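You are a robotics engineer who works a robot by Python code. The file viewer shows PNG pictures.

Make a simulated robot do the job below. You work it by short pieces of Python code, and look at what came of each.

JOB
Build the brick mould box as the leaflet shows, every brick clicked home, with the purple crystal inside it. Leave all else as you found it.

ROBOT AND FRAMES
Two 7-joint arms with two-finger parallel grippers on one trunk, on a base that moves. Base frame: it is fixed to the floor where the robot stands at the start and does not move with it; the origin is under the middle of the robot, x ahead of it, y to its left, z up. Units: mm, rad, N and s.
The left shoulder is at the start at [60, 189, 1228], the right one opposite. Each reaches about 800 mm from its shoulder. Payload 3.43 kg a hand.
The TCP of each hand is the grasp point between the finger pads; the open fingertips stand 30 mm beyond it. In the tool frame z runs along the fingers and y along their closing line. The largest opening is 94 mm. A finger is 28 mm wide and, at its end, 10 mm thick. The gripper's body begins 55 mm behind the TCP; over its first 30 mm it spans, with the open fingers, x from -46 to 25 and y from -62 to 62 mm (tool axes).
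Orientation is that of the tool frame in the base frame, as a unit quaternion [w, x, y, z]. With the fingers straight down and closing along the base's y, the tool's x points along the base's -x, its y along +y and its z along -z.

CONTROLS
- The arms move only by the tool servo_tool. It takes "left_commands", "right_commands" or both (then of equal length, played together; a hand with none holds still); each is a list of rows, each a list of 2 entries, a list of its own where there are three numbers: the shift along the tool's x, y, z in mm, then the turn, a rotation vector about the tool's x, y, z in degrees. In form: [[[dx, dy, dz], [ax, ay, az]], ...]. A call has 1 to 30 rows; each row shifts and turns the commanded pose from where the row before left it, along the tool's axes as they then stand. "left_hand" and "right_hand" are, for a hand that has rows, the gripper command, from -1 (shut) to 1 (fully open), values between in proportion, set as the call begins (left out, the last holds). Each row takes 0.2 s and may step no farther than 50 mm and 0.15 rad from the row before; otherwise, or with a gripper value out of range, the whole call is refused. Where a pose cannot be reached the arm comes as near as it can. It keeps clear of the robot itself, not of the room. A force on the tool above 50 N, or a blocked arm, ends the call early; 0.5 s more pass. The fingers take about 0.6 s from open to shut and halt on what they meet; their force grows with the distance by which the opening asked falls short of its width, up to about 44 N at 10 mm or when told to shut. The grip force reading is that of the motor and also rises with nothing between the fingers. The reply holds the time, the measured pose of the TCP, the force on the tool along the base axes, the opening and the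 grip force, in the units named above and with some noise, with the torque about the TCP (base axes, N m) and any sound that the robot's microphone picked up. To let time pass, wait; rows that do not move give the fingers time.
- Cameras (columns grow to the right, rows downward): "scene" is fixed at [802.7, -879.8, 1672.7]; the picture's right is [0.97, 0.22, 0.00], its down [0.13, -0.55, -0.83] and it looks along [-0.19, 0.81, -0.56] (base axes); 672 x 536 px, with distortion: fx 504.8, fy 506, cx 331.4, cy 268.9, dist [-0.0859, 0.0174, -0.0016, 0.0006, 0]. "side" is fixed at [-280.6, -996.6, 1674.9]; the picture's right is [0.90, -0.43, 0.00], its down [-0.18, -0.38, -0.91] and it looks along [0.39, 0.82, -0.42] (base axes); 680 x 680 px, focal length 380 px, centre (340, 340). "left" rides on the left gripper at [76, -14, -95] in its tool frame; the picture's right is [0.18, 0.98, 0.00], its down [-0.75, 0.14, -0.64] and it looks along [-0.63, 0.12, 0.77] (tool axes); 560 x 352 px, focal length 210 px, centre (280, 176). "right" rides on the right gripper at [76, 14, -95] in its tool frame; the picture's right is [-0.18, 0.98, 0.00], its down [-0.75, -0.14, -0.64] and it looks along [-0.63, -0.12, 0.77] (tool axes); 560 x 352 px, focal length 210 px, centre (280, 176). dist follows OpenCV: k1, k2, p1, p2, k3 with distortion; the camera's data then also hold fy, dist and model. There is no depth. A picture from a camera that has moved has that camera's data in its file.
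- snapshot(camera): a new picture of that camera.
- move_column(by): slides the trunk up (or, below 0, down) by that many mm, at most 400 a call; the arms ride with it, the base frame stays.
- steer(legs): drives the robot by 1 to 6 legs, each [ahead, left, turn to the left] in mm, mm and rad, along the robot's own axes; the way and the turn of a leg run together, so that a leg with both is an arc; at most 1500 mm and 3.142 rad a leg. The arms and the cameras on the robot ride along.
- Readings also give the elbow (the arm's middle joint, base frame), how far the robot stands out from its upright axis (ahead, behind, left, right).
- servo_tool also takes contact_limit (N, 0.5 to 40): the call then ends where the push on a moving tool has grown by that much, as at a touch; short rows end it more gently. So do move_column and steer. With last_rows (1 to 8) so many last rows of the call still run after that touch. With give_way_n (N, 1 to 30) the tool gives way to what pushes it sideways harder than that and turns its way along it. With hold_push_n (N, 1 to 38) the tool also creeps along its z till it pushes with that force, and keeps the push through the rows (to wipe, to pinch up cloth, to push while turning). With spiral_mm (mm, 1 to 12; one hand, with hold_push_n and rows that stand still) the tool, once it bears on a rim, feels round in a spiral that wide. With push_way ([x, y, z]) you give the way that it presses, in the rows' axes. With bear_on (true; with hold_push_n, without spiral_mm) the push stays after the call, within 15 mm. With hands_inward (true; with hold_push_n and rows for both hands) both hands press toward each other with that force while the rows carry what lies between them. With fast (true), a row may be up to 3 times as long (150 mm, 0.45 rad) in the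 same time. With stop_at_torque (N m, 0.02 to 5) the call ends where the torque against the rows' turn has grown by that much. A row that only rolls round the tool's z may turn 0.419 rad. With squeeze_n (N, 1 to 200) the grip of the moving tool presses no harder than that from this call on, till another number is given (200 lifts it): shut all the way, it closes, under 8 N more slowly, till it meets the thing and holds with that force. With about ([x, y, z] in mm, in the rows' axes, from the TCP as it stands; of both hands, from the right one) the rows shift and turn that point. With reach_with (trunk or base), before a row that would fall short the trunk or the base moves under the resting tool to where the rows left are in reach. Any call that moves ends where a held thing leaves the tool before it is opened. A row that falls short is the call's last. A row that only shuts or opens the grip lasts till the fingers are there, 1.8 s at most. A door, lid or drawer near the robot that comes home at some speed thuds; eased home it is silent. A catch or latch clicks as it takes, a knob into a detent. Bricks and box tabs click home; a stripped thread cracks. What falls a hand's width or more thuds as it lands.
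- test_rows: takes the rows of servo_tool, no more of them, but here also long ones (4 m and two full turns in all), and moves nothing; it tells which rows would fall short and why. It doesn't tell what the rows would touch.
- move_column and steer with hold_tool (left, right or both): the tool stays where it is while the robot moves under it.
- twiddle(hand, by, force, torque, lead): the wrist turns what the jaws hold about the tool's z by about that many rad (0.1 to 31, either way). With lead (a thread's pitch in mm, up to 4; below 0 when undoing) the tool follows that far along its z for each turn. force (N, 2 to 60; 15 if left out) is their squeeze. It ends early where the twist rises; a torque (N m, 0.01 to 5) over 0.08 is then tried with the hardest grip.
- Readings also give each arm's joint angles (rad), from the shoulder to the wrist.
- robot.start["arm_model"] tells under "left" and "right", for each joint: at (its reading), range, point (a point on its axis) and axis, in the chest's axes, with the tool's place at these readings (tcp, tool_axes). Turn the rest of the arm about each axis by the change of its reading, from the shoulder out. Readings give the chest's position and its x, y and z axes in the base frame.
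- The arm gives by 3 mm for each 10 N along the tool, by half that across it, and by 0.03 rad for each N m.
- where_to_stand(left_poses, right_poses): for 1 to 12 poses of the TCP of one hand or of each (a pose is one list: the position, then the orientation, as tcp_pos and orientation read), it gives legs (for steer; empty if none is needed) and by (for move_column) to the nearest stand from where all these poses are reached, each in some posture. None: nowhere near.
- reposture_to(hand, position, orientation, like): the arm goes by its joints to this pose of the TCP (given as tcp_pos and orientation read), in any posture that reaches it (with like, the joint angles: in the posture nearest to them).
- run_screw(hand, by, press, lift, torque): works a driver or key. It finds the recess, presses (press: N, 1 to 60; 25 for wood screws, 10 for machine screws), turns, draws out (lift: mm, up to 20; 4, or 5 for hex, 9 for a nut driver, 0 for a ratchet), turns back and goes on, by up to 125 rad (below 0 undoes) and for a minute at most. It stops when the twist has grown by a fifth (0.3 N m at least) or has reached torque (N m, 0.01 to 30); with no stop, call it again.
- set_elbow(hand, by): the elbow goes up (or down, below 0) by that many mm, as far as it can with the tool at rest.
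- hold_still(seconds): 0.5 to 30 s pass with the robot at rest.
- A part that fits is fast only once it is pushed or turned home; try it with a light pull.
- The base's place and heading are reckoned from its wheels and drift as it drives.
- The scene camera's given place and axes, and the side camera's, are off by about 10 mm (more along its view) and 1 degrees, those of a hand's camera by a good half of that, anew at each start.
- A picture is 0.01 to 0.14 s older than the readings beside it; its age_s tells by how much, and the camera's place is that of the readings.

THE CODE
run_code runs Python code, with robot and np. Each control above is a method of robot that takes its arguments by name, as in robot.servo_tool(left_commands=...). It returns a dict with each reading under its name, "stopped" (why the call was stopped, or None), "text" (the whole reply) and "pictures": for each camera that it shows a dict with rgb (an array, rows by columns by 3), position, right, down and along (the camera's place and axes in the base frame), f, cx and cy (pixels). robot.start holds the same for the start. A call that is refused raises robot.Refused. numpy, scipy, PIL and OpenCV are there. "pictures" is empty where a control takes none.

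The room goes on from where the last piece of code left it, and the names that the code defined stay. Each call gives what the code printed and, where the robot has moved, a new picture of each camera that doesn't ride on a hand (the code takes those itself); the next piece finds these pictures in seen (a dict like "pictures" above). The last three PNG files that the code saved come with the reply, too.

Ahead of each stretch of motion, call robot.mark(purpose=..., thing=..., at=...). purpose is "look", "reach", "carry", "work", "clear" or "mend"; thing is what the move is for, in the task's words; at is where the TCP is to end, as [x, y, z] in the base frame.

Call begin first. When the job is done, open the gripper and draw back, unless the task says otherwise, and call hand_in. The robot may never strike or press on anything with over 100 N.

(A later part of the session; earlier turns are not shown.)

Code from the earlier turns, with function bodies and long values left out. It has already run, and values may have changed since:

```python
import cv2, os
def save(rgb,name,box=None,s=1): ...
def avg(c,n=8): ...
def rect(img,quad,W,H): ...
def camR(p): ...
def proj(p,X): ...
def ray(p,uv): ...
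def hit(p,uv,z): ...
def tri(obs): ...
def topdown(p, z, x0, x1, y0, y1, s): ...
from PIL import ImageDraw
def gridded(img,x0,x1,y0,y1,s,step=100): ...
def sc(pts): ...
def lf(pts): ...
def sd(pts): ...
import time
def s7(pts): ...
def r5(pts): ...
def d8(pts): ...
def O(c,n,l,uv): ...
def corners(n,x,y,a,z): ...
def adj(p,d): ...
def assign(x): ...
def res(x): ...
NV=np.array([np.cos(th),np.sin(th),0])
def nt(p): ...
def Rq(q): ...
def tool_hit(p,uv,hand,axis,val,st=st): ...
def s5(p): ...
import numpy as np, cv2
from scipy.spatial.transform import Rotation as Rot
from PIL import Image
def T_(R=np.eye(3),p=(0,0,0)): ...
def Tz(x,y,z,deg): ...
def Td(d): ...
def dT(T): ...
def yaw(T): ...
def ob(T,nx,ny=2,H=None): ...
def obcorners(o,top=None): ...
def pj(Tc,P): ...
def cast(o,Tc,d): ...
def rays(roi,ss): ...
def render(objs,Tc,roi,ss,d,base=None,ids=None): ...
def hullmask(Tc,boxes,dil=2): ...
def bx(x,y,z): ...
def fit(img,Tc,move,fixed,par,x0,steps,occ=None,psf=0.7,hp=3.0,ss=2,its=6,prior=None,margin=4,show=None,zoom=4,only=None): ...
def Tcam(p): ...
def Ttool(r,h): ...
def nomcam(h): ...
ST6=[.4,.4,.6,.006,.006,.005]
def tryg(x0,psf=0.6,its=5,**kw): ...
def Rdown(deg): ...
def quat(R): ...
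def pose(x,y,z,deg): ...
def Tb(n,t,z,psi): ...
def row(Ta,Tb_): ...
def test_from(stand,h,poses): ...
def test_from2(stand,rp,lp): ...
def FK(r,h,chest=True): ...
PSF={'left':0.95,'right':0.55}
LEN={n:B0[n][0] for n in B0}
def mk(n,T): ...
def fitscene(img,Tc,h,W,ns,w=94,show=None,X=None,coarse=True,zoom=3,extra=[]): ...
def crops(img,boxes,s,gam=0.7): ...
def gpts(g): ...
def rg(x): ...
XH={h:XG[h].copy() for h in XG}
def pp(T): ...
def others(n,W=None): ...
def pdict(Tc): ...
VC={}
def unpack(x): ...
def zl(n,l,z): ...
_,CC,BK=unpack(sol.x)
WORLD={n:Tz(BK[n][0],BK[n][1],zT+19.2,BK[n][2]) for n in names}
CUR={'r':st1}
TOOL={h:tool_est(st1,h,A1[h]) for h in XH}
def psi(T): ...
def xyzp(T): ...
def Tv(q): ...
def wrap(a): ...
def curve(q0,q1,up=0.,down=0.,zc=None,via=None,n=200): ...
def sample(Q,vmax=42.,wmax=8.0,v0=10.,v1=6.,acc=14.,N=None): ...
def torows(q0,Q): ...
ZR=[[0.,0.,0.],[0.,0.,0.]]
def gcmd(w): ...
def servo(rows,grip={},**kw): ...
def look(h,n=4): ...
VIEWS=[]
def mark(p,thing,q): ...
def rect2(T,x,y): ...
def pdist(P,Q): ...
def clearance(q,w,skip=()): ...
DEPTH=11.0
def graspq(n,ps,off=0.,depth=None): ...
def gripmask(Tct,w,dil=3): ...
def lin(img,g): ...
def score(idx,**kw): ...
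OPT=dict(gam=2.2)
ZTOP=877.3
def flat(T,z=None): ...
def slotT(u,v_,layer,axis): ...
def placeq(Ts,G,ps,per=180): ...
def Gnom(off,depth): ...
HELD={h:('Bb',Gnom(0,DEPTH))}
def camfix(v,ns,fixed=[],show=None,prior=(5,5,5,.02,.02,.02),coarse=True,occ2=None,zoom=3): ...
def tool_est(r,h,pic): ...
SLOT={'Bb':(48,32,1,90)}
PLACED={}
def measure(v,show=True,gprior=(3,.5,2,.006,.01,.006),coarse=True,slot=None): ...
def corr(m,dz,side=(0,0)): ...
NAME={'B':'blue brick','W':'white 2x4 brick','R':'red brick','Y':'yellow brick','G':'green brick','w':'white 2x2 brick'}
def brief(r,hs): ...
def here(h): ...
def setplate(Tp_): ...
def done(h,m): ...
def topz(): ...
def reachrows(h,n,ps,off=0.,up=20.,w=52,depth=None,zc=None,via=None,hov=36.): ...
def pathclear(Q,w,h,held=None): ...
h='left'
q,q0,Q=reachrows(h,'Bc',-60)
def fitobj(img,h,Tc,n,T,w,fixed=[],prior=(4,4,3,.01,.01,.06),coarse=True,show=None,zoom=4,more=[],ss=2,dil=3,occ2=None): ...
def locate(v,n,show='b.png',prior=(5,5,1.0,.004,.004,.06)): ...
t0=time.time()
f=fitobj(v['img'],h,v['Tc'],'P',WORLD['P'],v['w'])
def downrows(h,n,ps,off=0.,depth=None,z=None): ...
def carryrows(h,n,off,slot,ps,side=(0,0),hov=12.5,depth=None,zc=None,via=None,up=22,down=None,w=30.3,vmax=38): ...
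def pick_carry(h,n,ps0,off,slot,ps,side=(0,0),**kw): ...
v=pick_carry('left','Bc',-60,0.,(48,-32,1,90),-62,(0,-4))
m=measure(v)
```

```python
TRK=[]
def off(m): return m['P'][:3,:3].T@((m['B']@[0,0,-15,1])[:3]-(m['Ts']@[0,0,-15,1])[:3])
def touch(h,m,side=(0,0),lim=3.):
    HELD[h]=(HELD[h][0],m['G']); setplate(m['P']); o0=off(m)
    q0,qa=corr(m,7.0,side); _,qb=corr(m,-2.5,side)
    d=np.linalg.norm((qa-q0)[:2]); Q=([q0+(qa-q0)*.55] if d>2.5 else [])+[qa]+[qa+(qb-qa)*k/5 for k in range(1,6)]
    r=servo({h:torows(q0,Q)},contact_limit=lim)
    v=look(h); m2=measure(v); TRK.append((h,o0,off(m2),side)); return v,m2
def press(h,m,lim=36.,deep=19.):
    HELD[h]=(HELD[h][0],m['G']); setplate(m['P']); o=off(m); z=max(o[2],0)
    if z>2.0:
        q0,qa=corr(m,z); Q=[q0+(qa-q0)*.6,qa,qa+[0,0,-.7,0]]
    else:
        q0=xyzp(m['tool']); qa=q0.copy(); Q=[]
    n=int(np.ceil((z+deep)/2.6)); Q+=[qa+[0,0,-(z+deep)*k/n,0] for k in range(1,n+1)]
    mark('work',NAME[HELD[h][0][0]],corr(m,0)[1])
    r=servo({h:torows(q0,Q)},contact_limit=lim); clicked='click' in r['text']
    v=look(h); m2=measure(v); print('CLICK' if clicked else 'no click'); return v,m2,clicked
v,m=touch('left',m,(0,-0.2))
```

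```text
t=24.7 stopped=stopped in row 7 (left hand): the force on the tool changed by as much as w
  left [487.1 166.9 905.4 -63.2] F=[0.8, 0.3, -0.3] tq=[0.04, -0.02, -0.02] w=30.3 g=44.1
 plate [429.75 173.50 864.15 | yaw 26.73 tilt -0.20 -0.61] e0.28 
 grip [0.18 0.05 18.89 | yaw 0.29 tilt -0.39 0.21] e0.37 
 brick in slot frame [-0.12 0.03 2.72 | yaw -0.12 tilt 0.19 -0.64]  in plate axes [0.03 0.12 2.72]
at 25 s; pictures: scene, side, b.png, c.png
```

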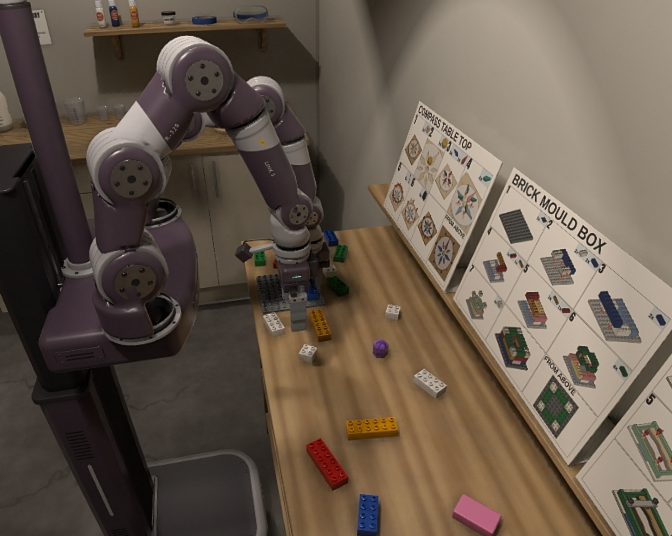

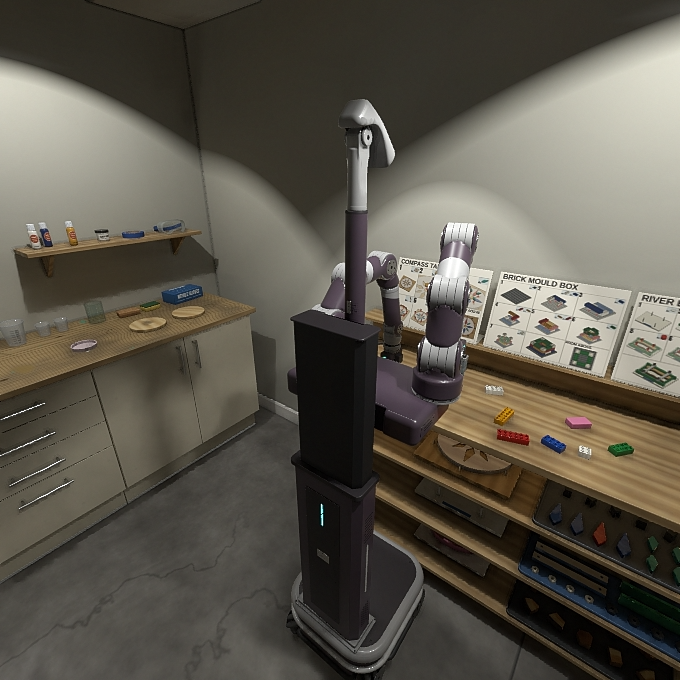

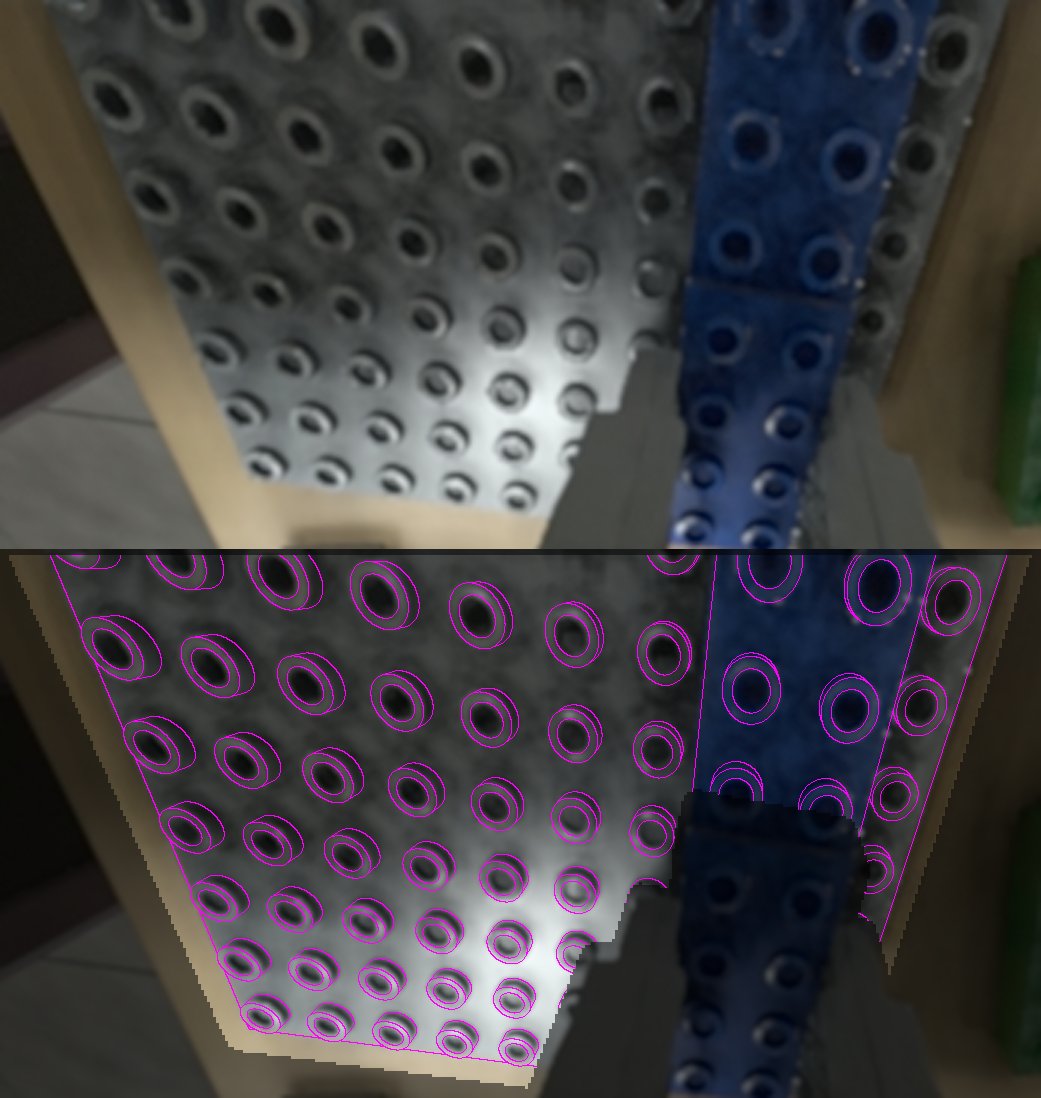

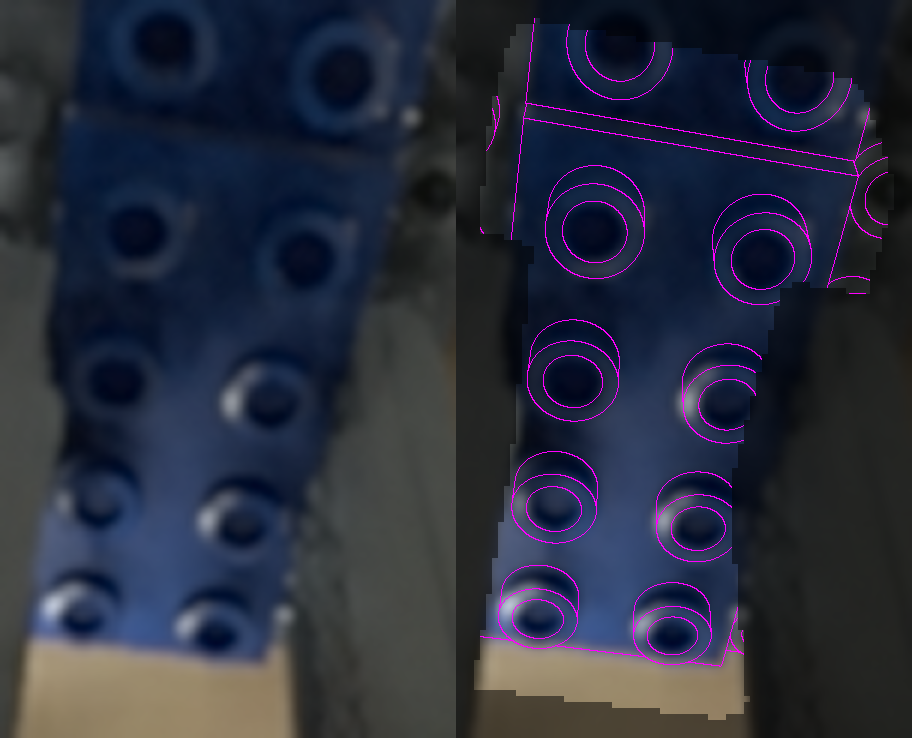

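```python
def press(h,m,lim=36.,deep=19.,show=None):
    HELD[h]=(HELD[h][0],m['G']); setplate(m['P']); o=off(m); z=max(o[2],0)
    if z>2.0 and np.hypot(o[0],o[1])>0.5:
        q0,qa=corr(m,z); Q=[q0+(qa-q0)*.6,qa,qa+[0,0,-.7,0]]
    else:
        q0=xyzp(m['tool']); qa=q0.copy(); Q=[]
    n=int(np.ceil((z+deep)/2.6)); Q+=[qa+[0,0,-(z+deep)*k/n,0] for k in range(1,n+1)]
    mark('work',NAME[HELD[h][0][0]],corr(m,0)[1])
    r=servo({h:torows(q0,Q)},contact_limit=lim); clicked='click' in r['text']
    v=look(h); m2=measure(v,show=show); print('CLICK' if clicked else 'no click'); return v,m2,clicked
v,m,ok=press('left',m)
```

```text
t=27.0 stopped=stopped in row 9 (left hand): the force on the tool changed by as much as w
  left [488.9 166.5 902.9 -63.2] F=[0.9, 1.6, 2.5] tq=[0.09, -0.05, -0.02] w=30.3 g=44.1
  > heard: click
 plate [430.50 173.78 864.35 | yaw 26.67 tilt -0.17 -0.56] e0.27 
 grip [0.20 0.05 18.78 | yaw 0.36 tilt -0.25 0.31] e0.38 
 brick in slot frame [-0.11 -0.00 -0.44 | yaw -0.16 tilt 0.46 -0.70]  in plate axes [-0.    0.11 -0.44]
CLICK
at 27 s; pictures: scene, side
```

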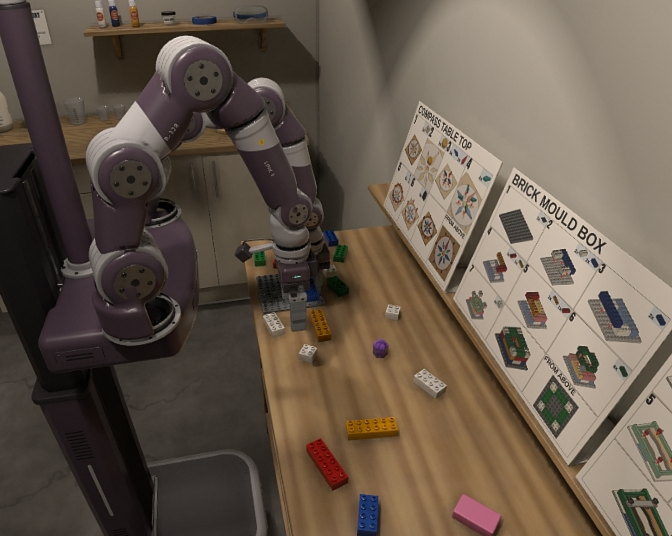

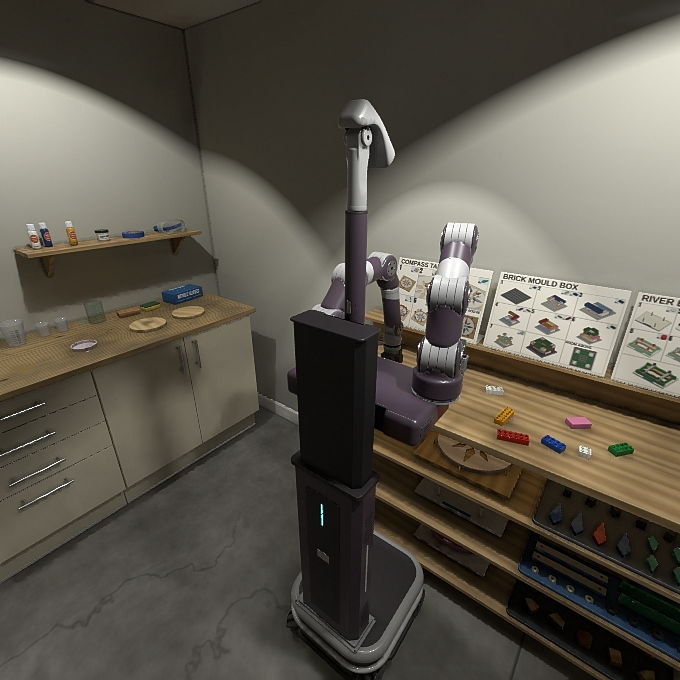

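```python
done('left',m)
fl=sorted(os.listdir('pics')); print(len(fl),[x for x in fl if 'scene' in x][-14:])
```

```text
288 ['102_scene.json', '102_scene.png', '108_scene.json', '108_scene.png', '114_scene.json', '114_scene.png', '125_scene.json', '125_scene.png', '134_scene.json', '134_scene.png', '140_scene.json', '140_scene.png', '146_scene.json', '146_scene.png']
at 27 s; pictures: none, as the robot has not moved
```

```python
im=np.array(Image.open('pics/125_scene.png').convert('RGB'))
Tt=[vv for vv in VIEWS if abs(vv['tool'][0,3]-587.2)<1][0]['tool']
box=(305,190,390,320); s=9
I=Image.fromarray(np.uint8(255*(im/255.)**0.6)).crop(box).resize(((box[2]-box[0])*s,(box[3]-box[1])*s),Image.BICUBIC); d=ImageDraw.Draw(I)
def drawbox(x,y,z,col):
    P=bx(x,y,z); uv=(proj(CC['scene'],P@Tt[:3,:3].T+Tt[:3,3])-box[:2])*s
    for i in range(8):
        for j in range(i):
            if (P[i]!=P[j]).sum()==1: d.line([tuple(uv[i]),tuple(uv[j])],fill=col)
drawbox((-25,25),(-48,48),(-95,-55),(0,255,0)); drawbox((-46,-25),(-20,20),(-100,-55),(255,255,0))
for sg in(-1,1): drawbox((-14,14),(sg*26,sg*36),(0,30),(0,255,255))
I.save('a.png')
```

```text
at 27 s; pictures: a.png
```

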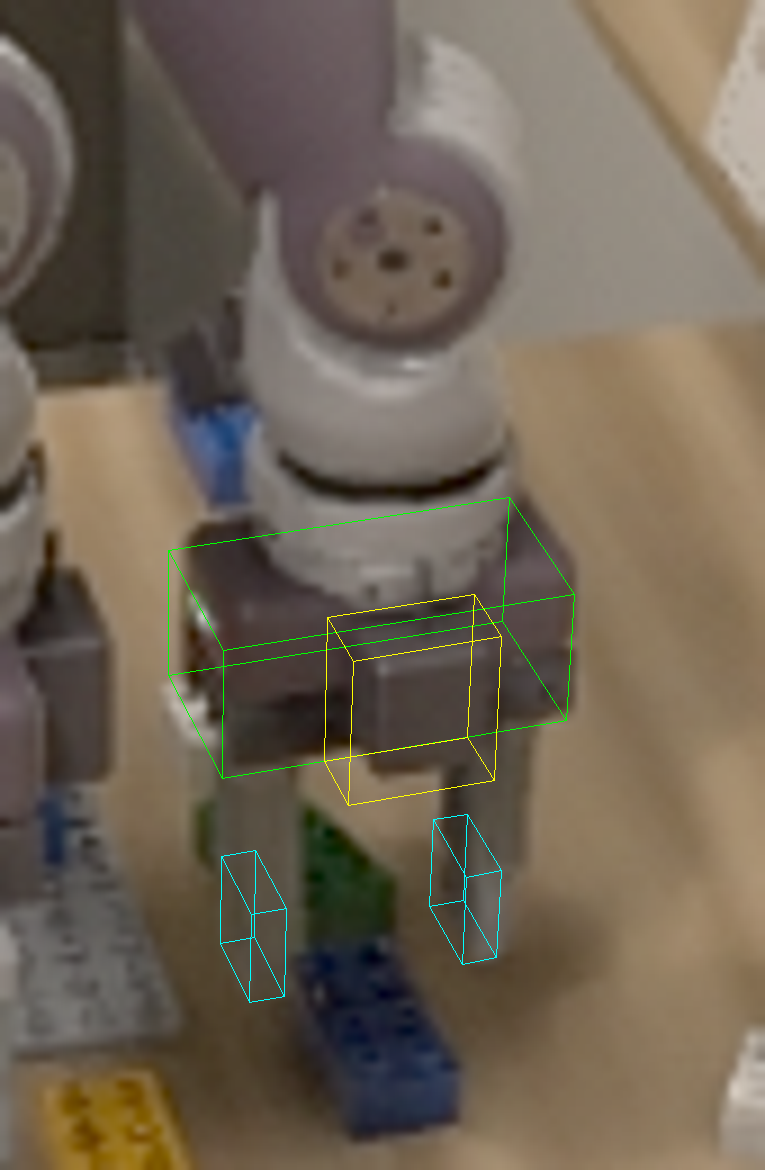

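```python
pr=pdict(VC[(1,'right')]); pl=pdict(VC[(1,'left')])
for z in (990,995,1000):
    print(z,[nt(hit(p,uv,z)[0]).round() for p,uv in [(CC['scene'],[350+850/8,160+1280/8]),(CC['scene'],[440+455/4,150+1270/4]),(CC['side'],[405+700/10,310+395/10]),(pr,[1120/2,555/2]),(pr,[930/2,572/2]),(pr,[100/2,631/2]),(pl,[5/2,459/2])]])
print(nt(WORLD['Wb'][:2,3]))
qL,q0L,QL=reachrows('left','Wa',-50); print(pathclear(QL,52,'left'))
qR,q0R,QR=reachrows('right','Wb',-36,up=0,zc=985); print(QR.round(0))
rowsL=[ZR]*3+torows(q0L,QL); rowsR=torows(q0R,QR); n=max(len(rowsL),len(rowsR))
print(robot.test_rows(left_commands=rowsL+[ZR]*(n-len(rowsL)),right_commands=rowsR+[ZR]*(n-len(rowsR)))['text'])
```

```text
990 [array([ 761., -393.,  990.]), array([ 758., -759.,  990.]), array([ 762., -326.,  990.]), array([768.,  56., 990.]), array([776., -82., 990.]), array([ 778., -927.,  990.]), array([ 762., -455.,  990.])]
995 [array([ 758., -398.,  995.]), array([ 754., -761.,  995.]), array([ 752., -329.,  995.]), array([755.,  44., 995.]), array([762., -89., 995.]), array([ 765., -908.,  995.]), array([ 754., -446.,  995.])]
1000 [array([ 754., -403., 1000.]), array([ 751., -764., 1000.]), array([ 741., -333., 1000.]), array([ 742.,   33., 1000.]), array([ 749.,  -97., 1000.]), array([ 752., -889., 1000.]), array([ 745., -437., 1000.])]
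[ 690.971 -443.748]
Wa grasp [438.1  24.6 896.3 -50.4] clear [] 8 rows
[12, 30, 17, 40, 27, 25, 99, 99]
Wb grasp [817.7 -76.  896.3 -36.5] clear [] 12 rows
[[ 540. -104. 1054.   25.]
 [ 558. -103. 1049.   22.]
 [ 586. -100. 1041.   15.]
 [ 620.  -96. 1032.    8.]
 [ 654.  -93. 1021.    0.]
 [ 688.  -89. 1009.   -7.]
 [ 722.  -86.  997.  -15.]
 [ 756.  -82.  982.  -23.]
 [ 788.  -79.  965.  -30.]
 [ 809.  -77.  949.  -35.]
 [ 817.  -76.  936.  -36.]
 [ 818.  -76.  932.  -37.]]
every row is in reach
at 27 s; pictures: scene, side
```

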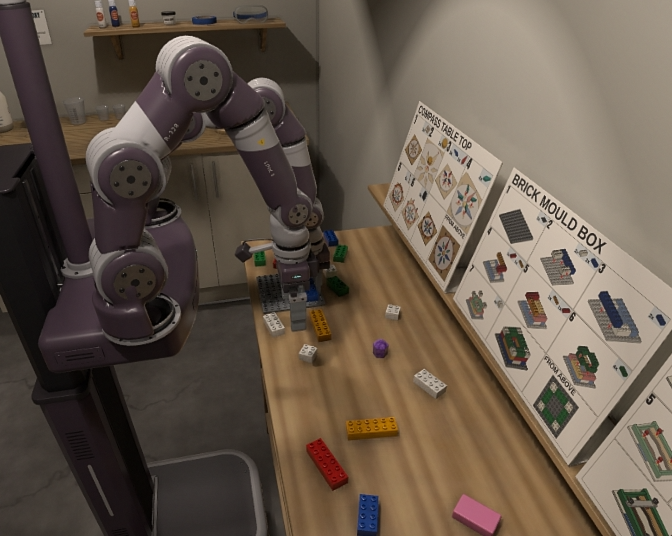

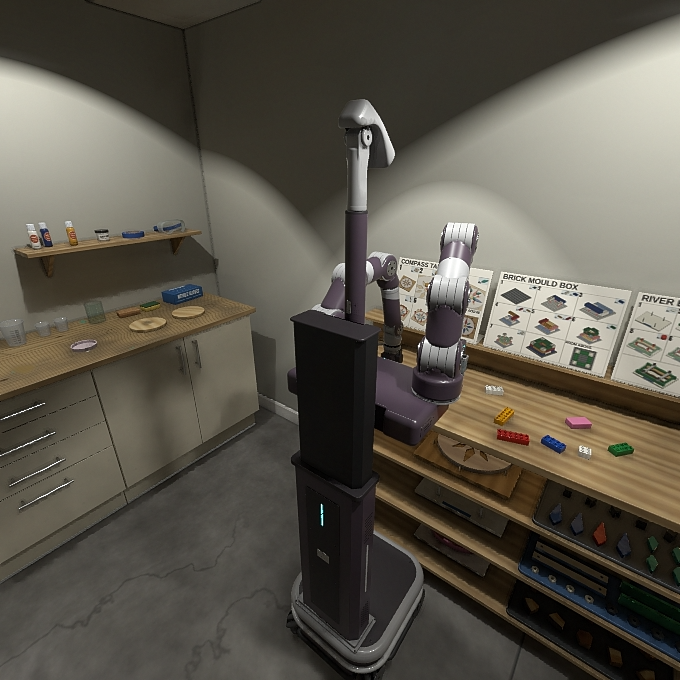

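```python
qh=qR+[0,0,36,0]-np.r_[6*NV[:2],0,0]
QR=sample(curve(q0R,qh,0,0,zc=985),v1=4,acc=12)
mark('reach',NAME['W'],qL)
r=servo({'left':[ZR]*2+torows(q0L,QL),'right':torows(q0R,QR)},{'left':gcmd(52),'right':gcmd(50)})
vL=look('left'); vR=look('right'); print(xyzp(vL['tool']),QL[-1],xyzp(vR['tool']),QR[-1])
f=locate(vL,'Wa',show='b.png'); f=locate(vR,'Wb',show='c.png',prior=(5,5,2,.004,.004,.06)); save(np.concatenate([vL['img'],vR['img']]),'a.png',None,1.6)
```

```text
t=30.0 stopped=
  left [438.4  22.2 930.  -50.2] F=[-0.1, -0.5, -0.3] tq=[-0.03, 0.01, 0.0] w=52.4 g=0.1
  right [812.9 -80.8 931.8 -36.4] F=[0.0, -0.1, -0.6] tq=[0.0, 0.02, 0.03] w=50.4 g=0.1
[437.572  22.849 930.486 -50.22 ] [438.15   24.621 932.3   -50.44 ] [812.628 -81.515 931.802 -36.358] [812.34  -78.743 932.3   -36.5  ]
Wa [438.15 24.62 877.30 | yaw -50.44 tilt 0.00 0.00] -> [437.98 22.80 877.05 | yaw -51.13 tilt -0.73 -0.04] e0.65 
   log [437.76 22.91 877.73 | yaw -51.08 tilt -0.37 0.02] e0.68
Wb [817.67 -75.98 877.30 | yaw -36.50 tilt 0.00 0.00] -> [818.64 -78.73 877.87 | yaw -36.46 tilt -0.10 0.09] e0.79 
   log [818.48 -78.55 878.31 | yaw -36.45 tilt -0.04 0.00] e0.71
at 30 s; pictures: scene, side, b.png, c.png, a.png
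```

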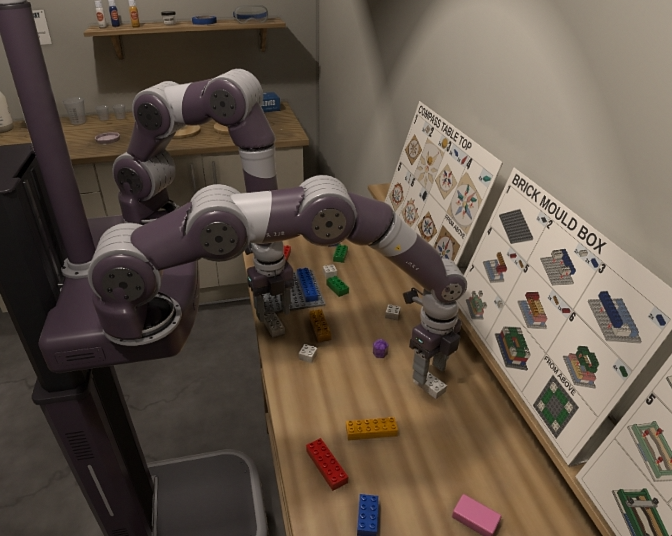

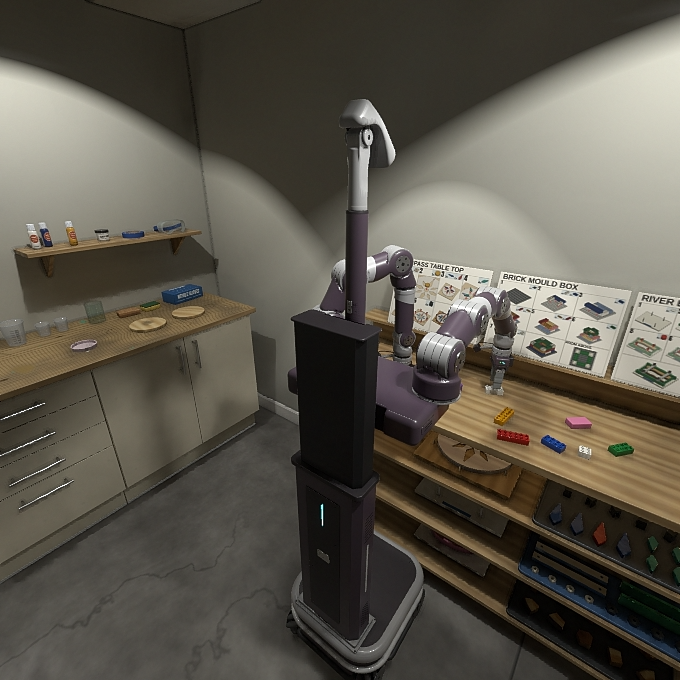

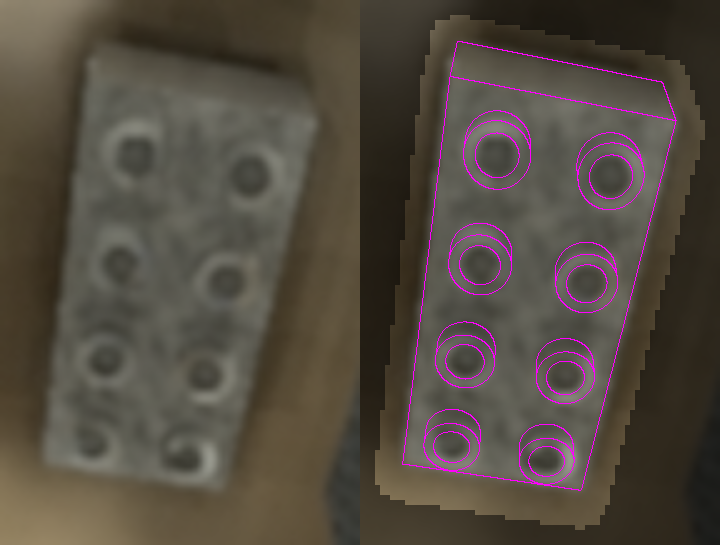

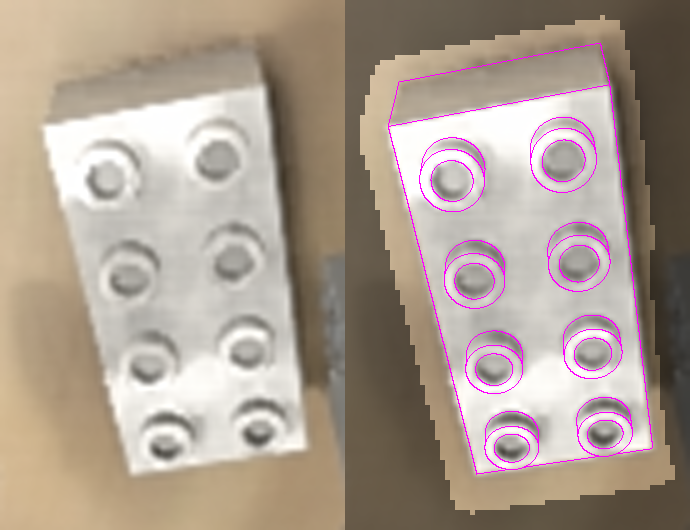

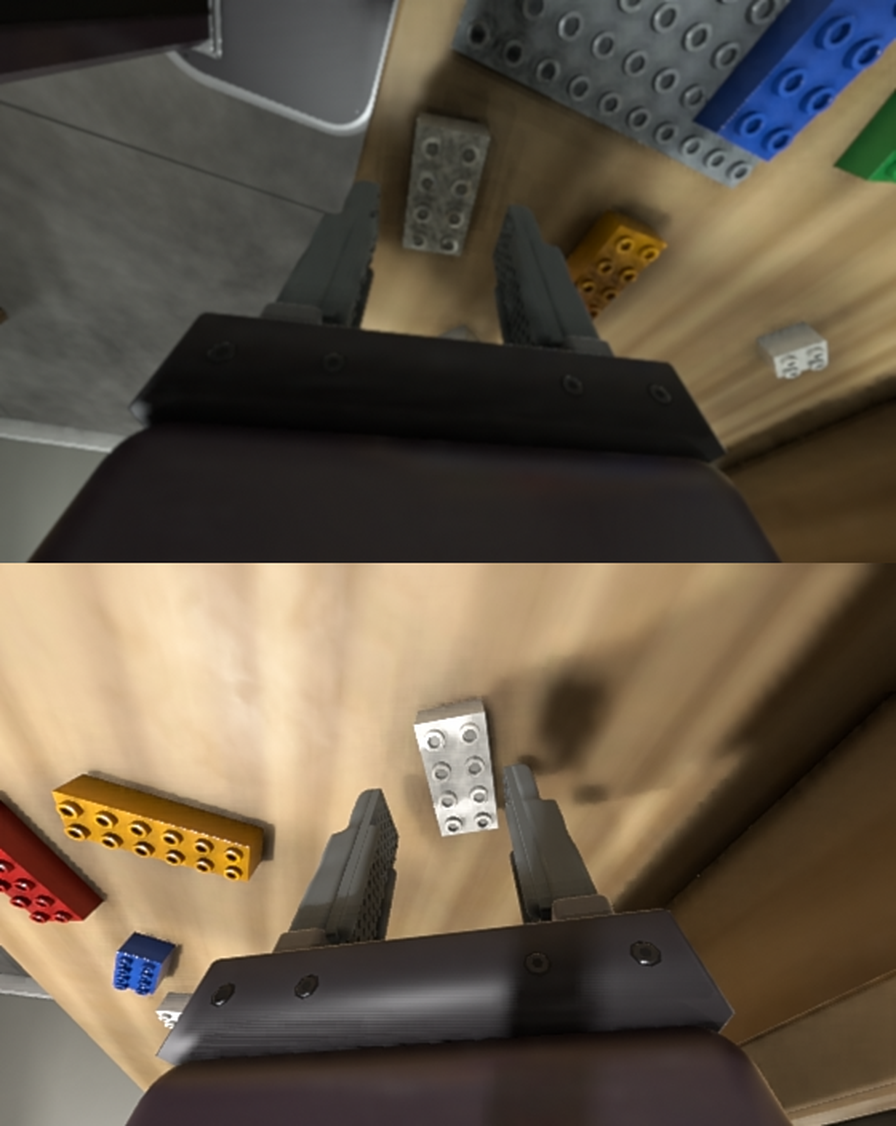

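```python
for n in ['Yb','Rb']: locate(vR,n,show=None)
qL,rl=downrows('left','Wa',-50); qR,rr=downrows('right','Wb',-36)
mark('reach',NAME['W'],qL)
r=servo({'left':rl,'right':rr}); print(qL,here('left'),qR,here('right'))
def carry(h,n,off,slot,ps,side=(0,0),other=None,ogrip={},pre=1,**kw):
    qp,q0,Q=carryrows(h,n,off,slot,ps,side,**kw); mark('carry',NAME[n[0]],qp)
    rows={h:[ZR]*pre+torows(q0,Q)}
    if other: rows.update(other)
    if other:
        N=max(map(len,rows.values())); t=robot.test_rows(**{k+'_commands':x+[ZR]*(N-len(x)) for k,x in rows.items()})['text']
        if 'every row' not in t: raise RuntimeError(t)
    r=servo(rows,{h:-1,**ogrip})
    v=look(h); print('  aimed',Q[-1].round(1),'got',xyzp(v['tool']).round(1)); save(v['img'],'a.png',None,2)
    return v
if not r['stopped']:
    v=carry('left','Wa',0.,(0,48,1,0),27,(-4.5,0)); m=measure(v)
```

```text
Yb [719.73 -219.13 877.30 | yaw 20.35 tilt 0.00 0.00] -> [719.43 -224.42 877.06 | yaw 19.82 tilt 0.04 -0.36] e0.77 
   log [719.22 -225.59 876.21 | yaw 19.67 tilt 0.33 -0.89] e0.71
Rb [657.72 -316.56 877.30 | yaw -44.67 tilt 0.00 0.00] -> [654.80 -320.85 877.26 | yaw -45.34 tilt -0.15 -0.00] e0.58 
   log [653.60 -324.69 875.39 | yaw -45.30 tilt -0.12 -0.13] e0.67
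t=32.0 stopped=
  left [437.7  23.7 897.4 -50.8] F=[0.0, 0.0, 0.7] tq=[0.02, -0.01, -0.03] w=52.4 g=0.1
  right [818.7 -76.6 896.6 -36.4] F=[-0.4, 0.7, 0.1] tq=[-0.03, 0.04, 0.02] w=50.4 g=0.2
[437.981  22.796 896.176 -51.134] [437.653  23.696 898.364 -50.79 ] [818.639 -78.727 896.583 -36.455] [818.14  -77.034 896.619 -36.372]
Wa place [409.  216.7 902.7  26.7] 15 rows; path clear [99, 99, 99, 30, 33, 35, 36, 37, 37, 37, 36, 35, 23, 11, 8]
t=35.9 stopped=
  left [404.4 214.5 916.2  26.6] F=[0.0, -0.4, -0.5] tq=[0.02, -0.01, -0.04] w=30.4 g=43.8
  aimed [404.9 214.7 915.2  26.7] got [403.9 213.8 917.4  26.5]
 plate [429.02 173.89 863.99 | yaw 27.15 tilt -0.52 -0.11] e0.80 
 grip [0.43 0.13 20.82 | yaw -0.12 tilt -0.89 -0.30] e0.49 
 brick in slot frame [-4.36 -0.95 13.56 | yaw -0.48 tilt -0.26 0.42]  in plate axes [-4.36 -0.95 13.56]
at 36 s; pictures: scene, side, a.png, b.png, c.png
```

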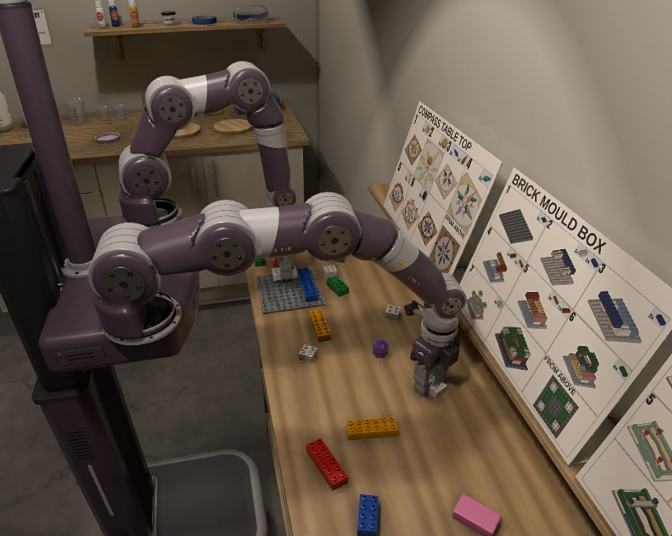

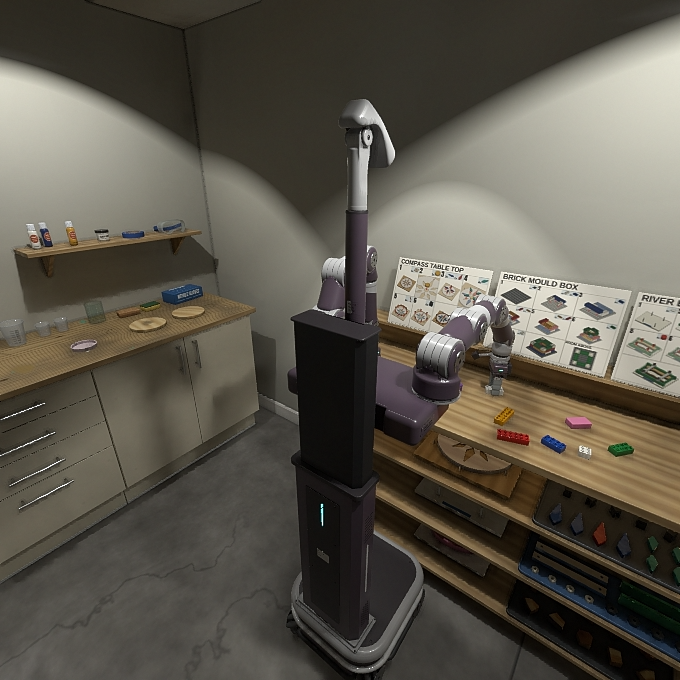

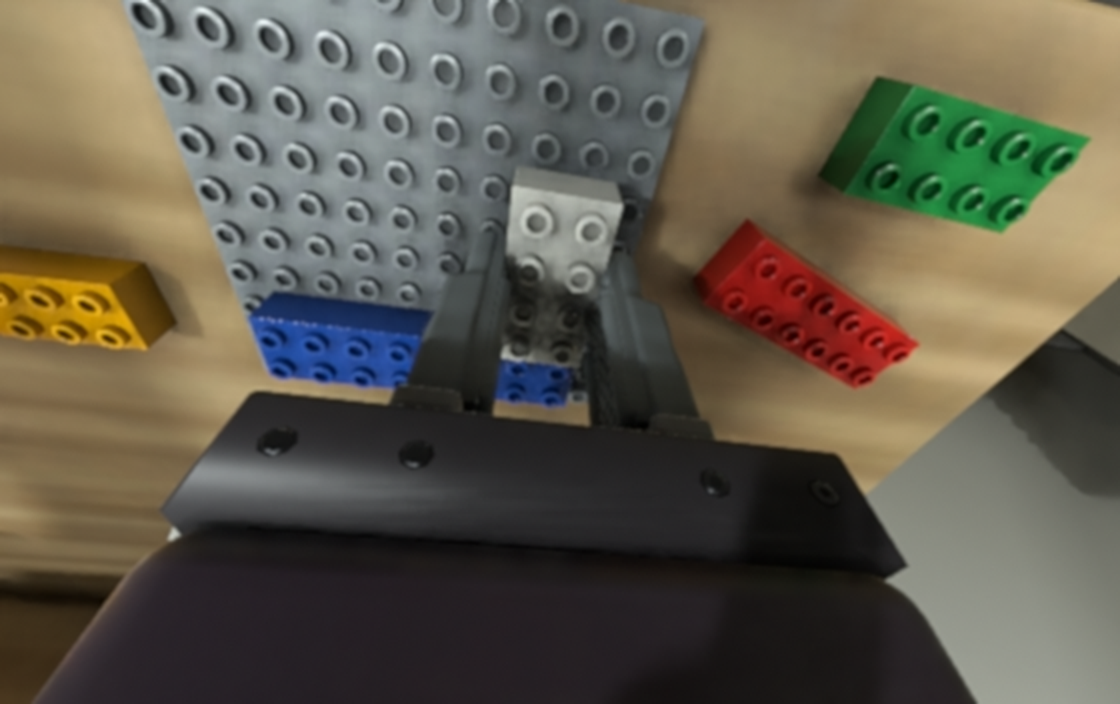

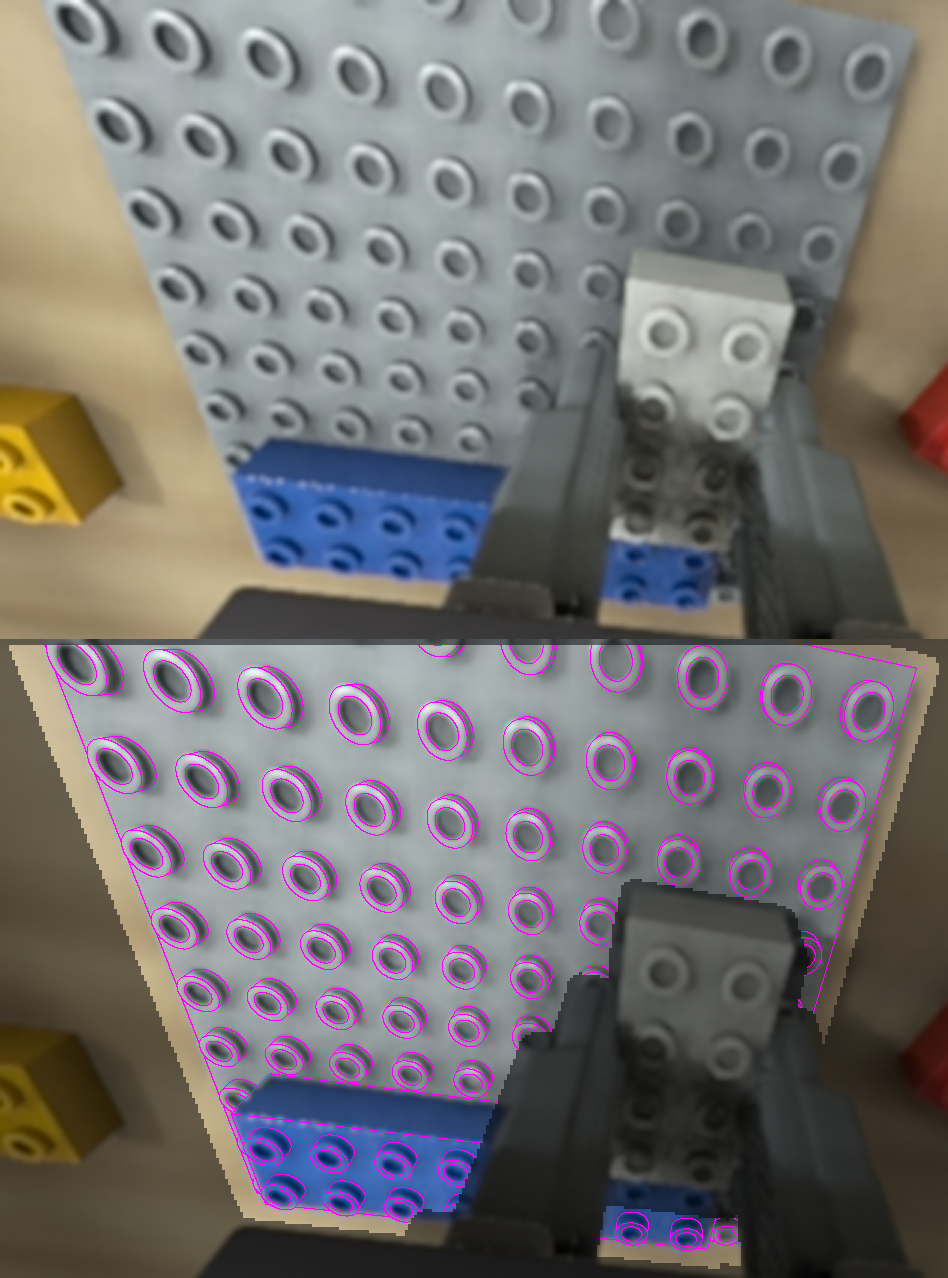

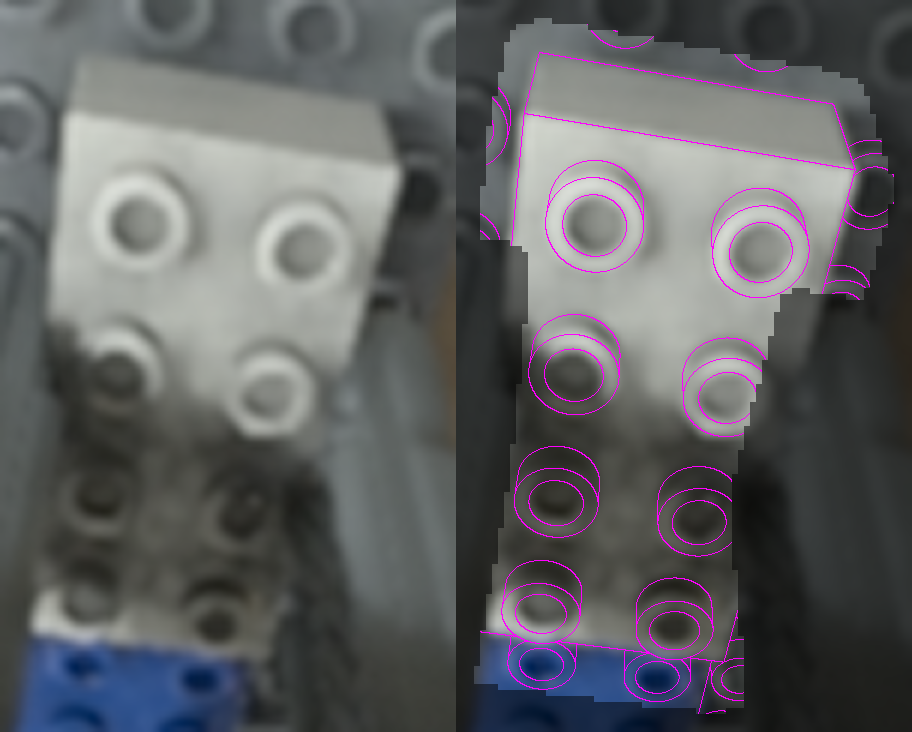

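```python
def turnX(h,deg_xyz,about=(0,0,25)):
    R=Rot.from_rotvec(np.radians(deg_xyz)).as_matrix(); p=np.array(about,float); XH[h]=T_(R,p-R@p)@XH[h]
turnX('left',(0,0.55,0)); v['Tc']=v['tool']@XH['left']; m=measure(v,show=None)
def touch(h,m,side=(0,0),lim=3.,show=None):
    HELD[h]=(HELD[h][0],m['G']); setplate(m['P']); o0=off(m)
    q0,qa=corr(m,7.0,side); _,qb=corr(m,-2.5,side)
    d=np.linalg.norm((qa-q0)[:2]); Q=([q0+(qa-q0)*.55] if d>2.5 else [])+[qa]+[qa+(qb-qa)*k/5 for k in range(1,6)]
    r=servo({h:torows(q0,Q)},contact_limit=lim)
    v=look(h); m2=measure(v,show=show); TRK.append((h,o0,off(m2),side)); return v,m2
def seat(h,m,side=(0,0),lim=36.):
    v,m=touch(h,m,side); o=off(m)
    if np.hypot(o[0],o[1])>2.5 or o[2]>5.8 or abs(yaw(m['E']))>1.5:
        print('not pressing'); save(v['img'],'a.png',None,2); return v,m,False
    v,m,ok=press(h,m,lim); save(v['img'],'a.png',None,2); return v,m,ok
v,m,ok=seat('left',m,(-0.3,0))
```

```text
plate [428.77 173.77 863.95 | yaw 27.15 tilt 0.02 -0.09] e0.80 
 grip [0.37 0.13 20.85 | yaw -0.12 tilt -0.39 -0.30] e0.49 
 brick in slot frame [-4.33 -0.94 13.51 | yaw -0.48 tilt -0.30 0.41]  in plate axes [-4.33 -0.94 13.51]
t=37.2 stopped=stopped in row 4 (left hand): the force on the tool changed by as much as w
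  left [407.6 217.8 909.7  27. ] F=[-0.9, -0.2, -0.6] tq=[0.0, 0.03, -0.03] w=30.4 g=43.8
 plate [429.17 173.27 864.45 | yaw 27.09 tilt 0.02 -0.12] e0.80 
 grip [0.46 0.11 20.71 | yaw -0.15 tilt -0.35 -0.56] e0.52 
 brick in slot frame [-0.22 1.04 5.29 | yaw 0.03 tilt -0.21 0.65]  in plate axes [-0.22  1.04  5.29]
t=40.0 stopped=stopped in row 11 (left hand): the force on the tool changed by as much as 
  left [409.7 219.  903.6  27. ] F=[0.5, 0.4, 1.4] tq=[-0.04, 0.05, 0.03] w=30.4 g=44.1
  > heard: click
 plate [430.19 175.14 864.26 | yaw 26.92 tilt -0.00 -0.11] e0.80 
 grip [0.55 0.10 20.61 | yaw -0.17 tilt -0.00 -0.71] e0.52 
 brick in slot frame [-0.26 -0.07 1.13 | yaw 0.27 tilt 0.16 0.77]  in plate axes [-0.26 -0.07  1.13]
CLICK
at 40 s; pictures: scene, side, a.png
```

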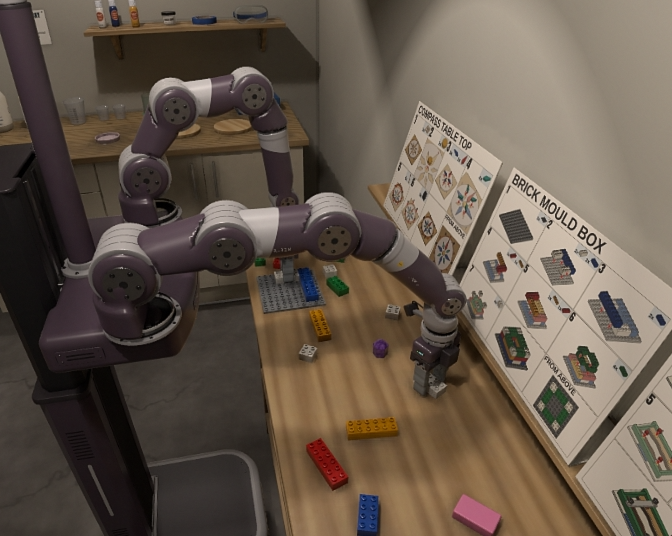

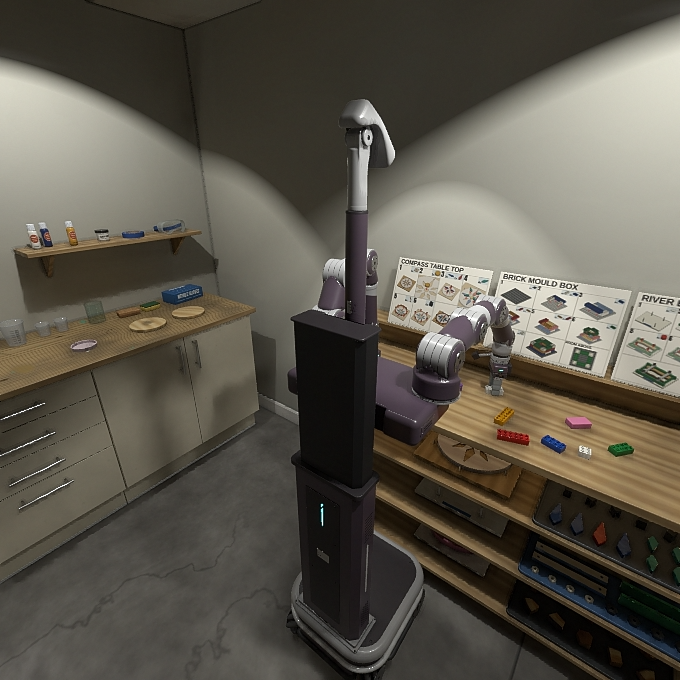

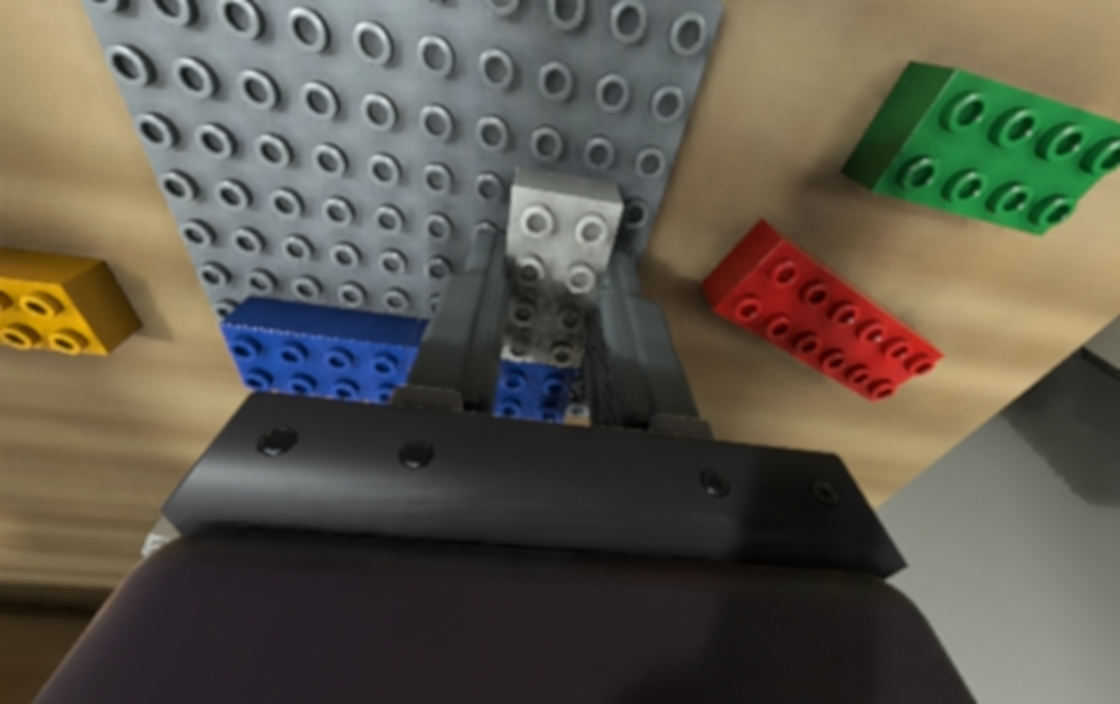

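```python
done('left',m)
OBST={'X':(Tz(698,0,900,0),20,20),'pink':(Tz(925,-372,880,-20),40,25)}
def solids():
    for n,W in WORLD.items(): yield n,W,(80 if n=='P' else LEN[n]*8),(80 if n=='P' else 16)
    for n,(W,l,b) in OBST.items(): yield n,W,l,b
def pathclear(Q,w,h,held=None):
    out=[]
    for i,q in enumerate(Q):
        mn=99
        for qq in ([q] if i==0 else [q,(q+Q[i-1])/2]):
            T=Tv(qq); parts=[(rect2(T,(-14,14),(s*w/2,s*(w/2+10))),qq[2]-30) for s in(-1,1)]
            if held: Tb_=T@held[1]; l=LEN[held[0]]*8; parts.append((rect2(Tb_,(-l,l),(-16,16)),Tb_[2,3]-19.2))
            for n,W,l,b in solids():
                for P,z in parts:
                    if pdist(P,rect2(W,(-l,l),(-b,b)))<2: mn=min(mn,z-W[2,3]-4.4)
        out.append(round(mn))
    return out
qL,q0L,QL=reachrows('left','Ba',-61,off=19); print(pathclear(QL,52,'left'))
v=carry('right','Wb',0.,(0,-48,1,0),27,(-4.5,0),other={'left':[ZR]+torows(q0L,QL)},ogrip={'left':gcmd(52)},zc=975,up=34)
m=measure(v)
```

```text
Ba grasp [481.2 438.7 896.3 -61. ] clear [] 15 rows
[16, 23, 13, 16, 18, 19, 39, 99, 99, 99, 26, 25, 24, 99, 99]
Wb place [451.9 132.3 902.7  26.9] 17 rows; path clear [99, 99, 99, 99, 16, 18, 20, 22, 45, 45, 43, 40, 38, 22, 13, 11, 8]
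t=45.1 stopped=
  right [447.8 129.4 916.   26.9] F=[0.7, 0.3, -0.9] tq=[-0.01, -0.02, -0.04] w=30.1 g=44.5
  left [480.1 437.2 932.8 -60.7] F=[-0.1, 0.7, 0.5] tq=[0.01, -0.03, 0.01] w=52.3 g=0.0
  aimed [447.9 130.3 915.2  26.9] got [447.3 129.1 915.6  26.9]
 plate [430.14 174.12 863.96 | yaw 27.23 tilt -0.31 0.14] e0.73 
 grip [-4.25 -0.57 22.81 | yaw 0.18 tilt -0.79 0.36] e0.23 
 brick in slot frame [-0.94 -0.45 9.80 | yaw -0.50 tilt -0.47 -0.68]  in plate axes [-0.94 -0.45  9.8 ]
at 45 s; pictures: scene, side, a.png, b.png, c.png
```

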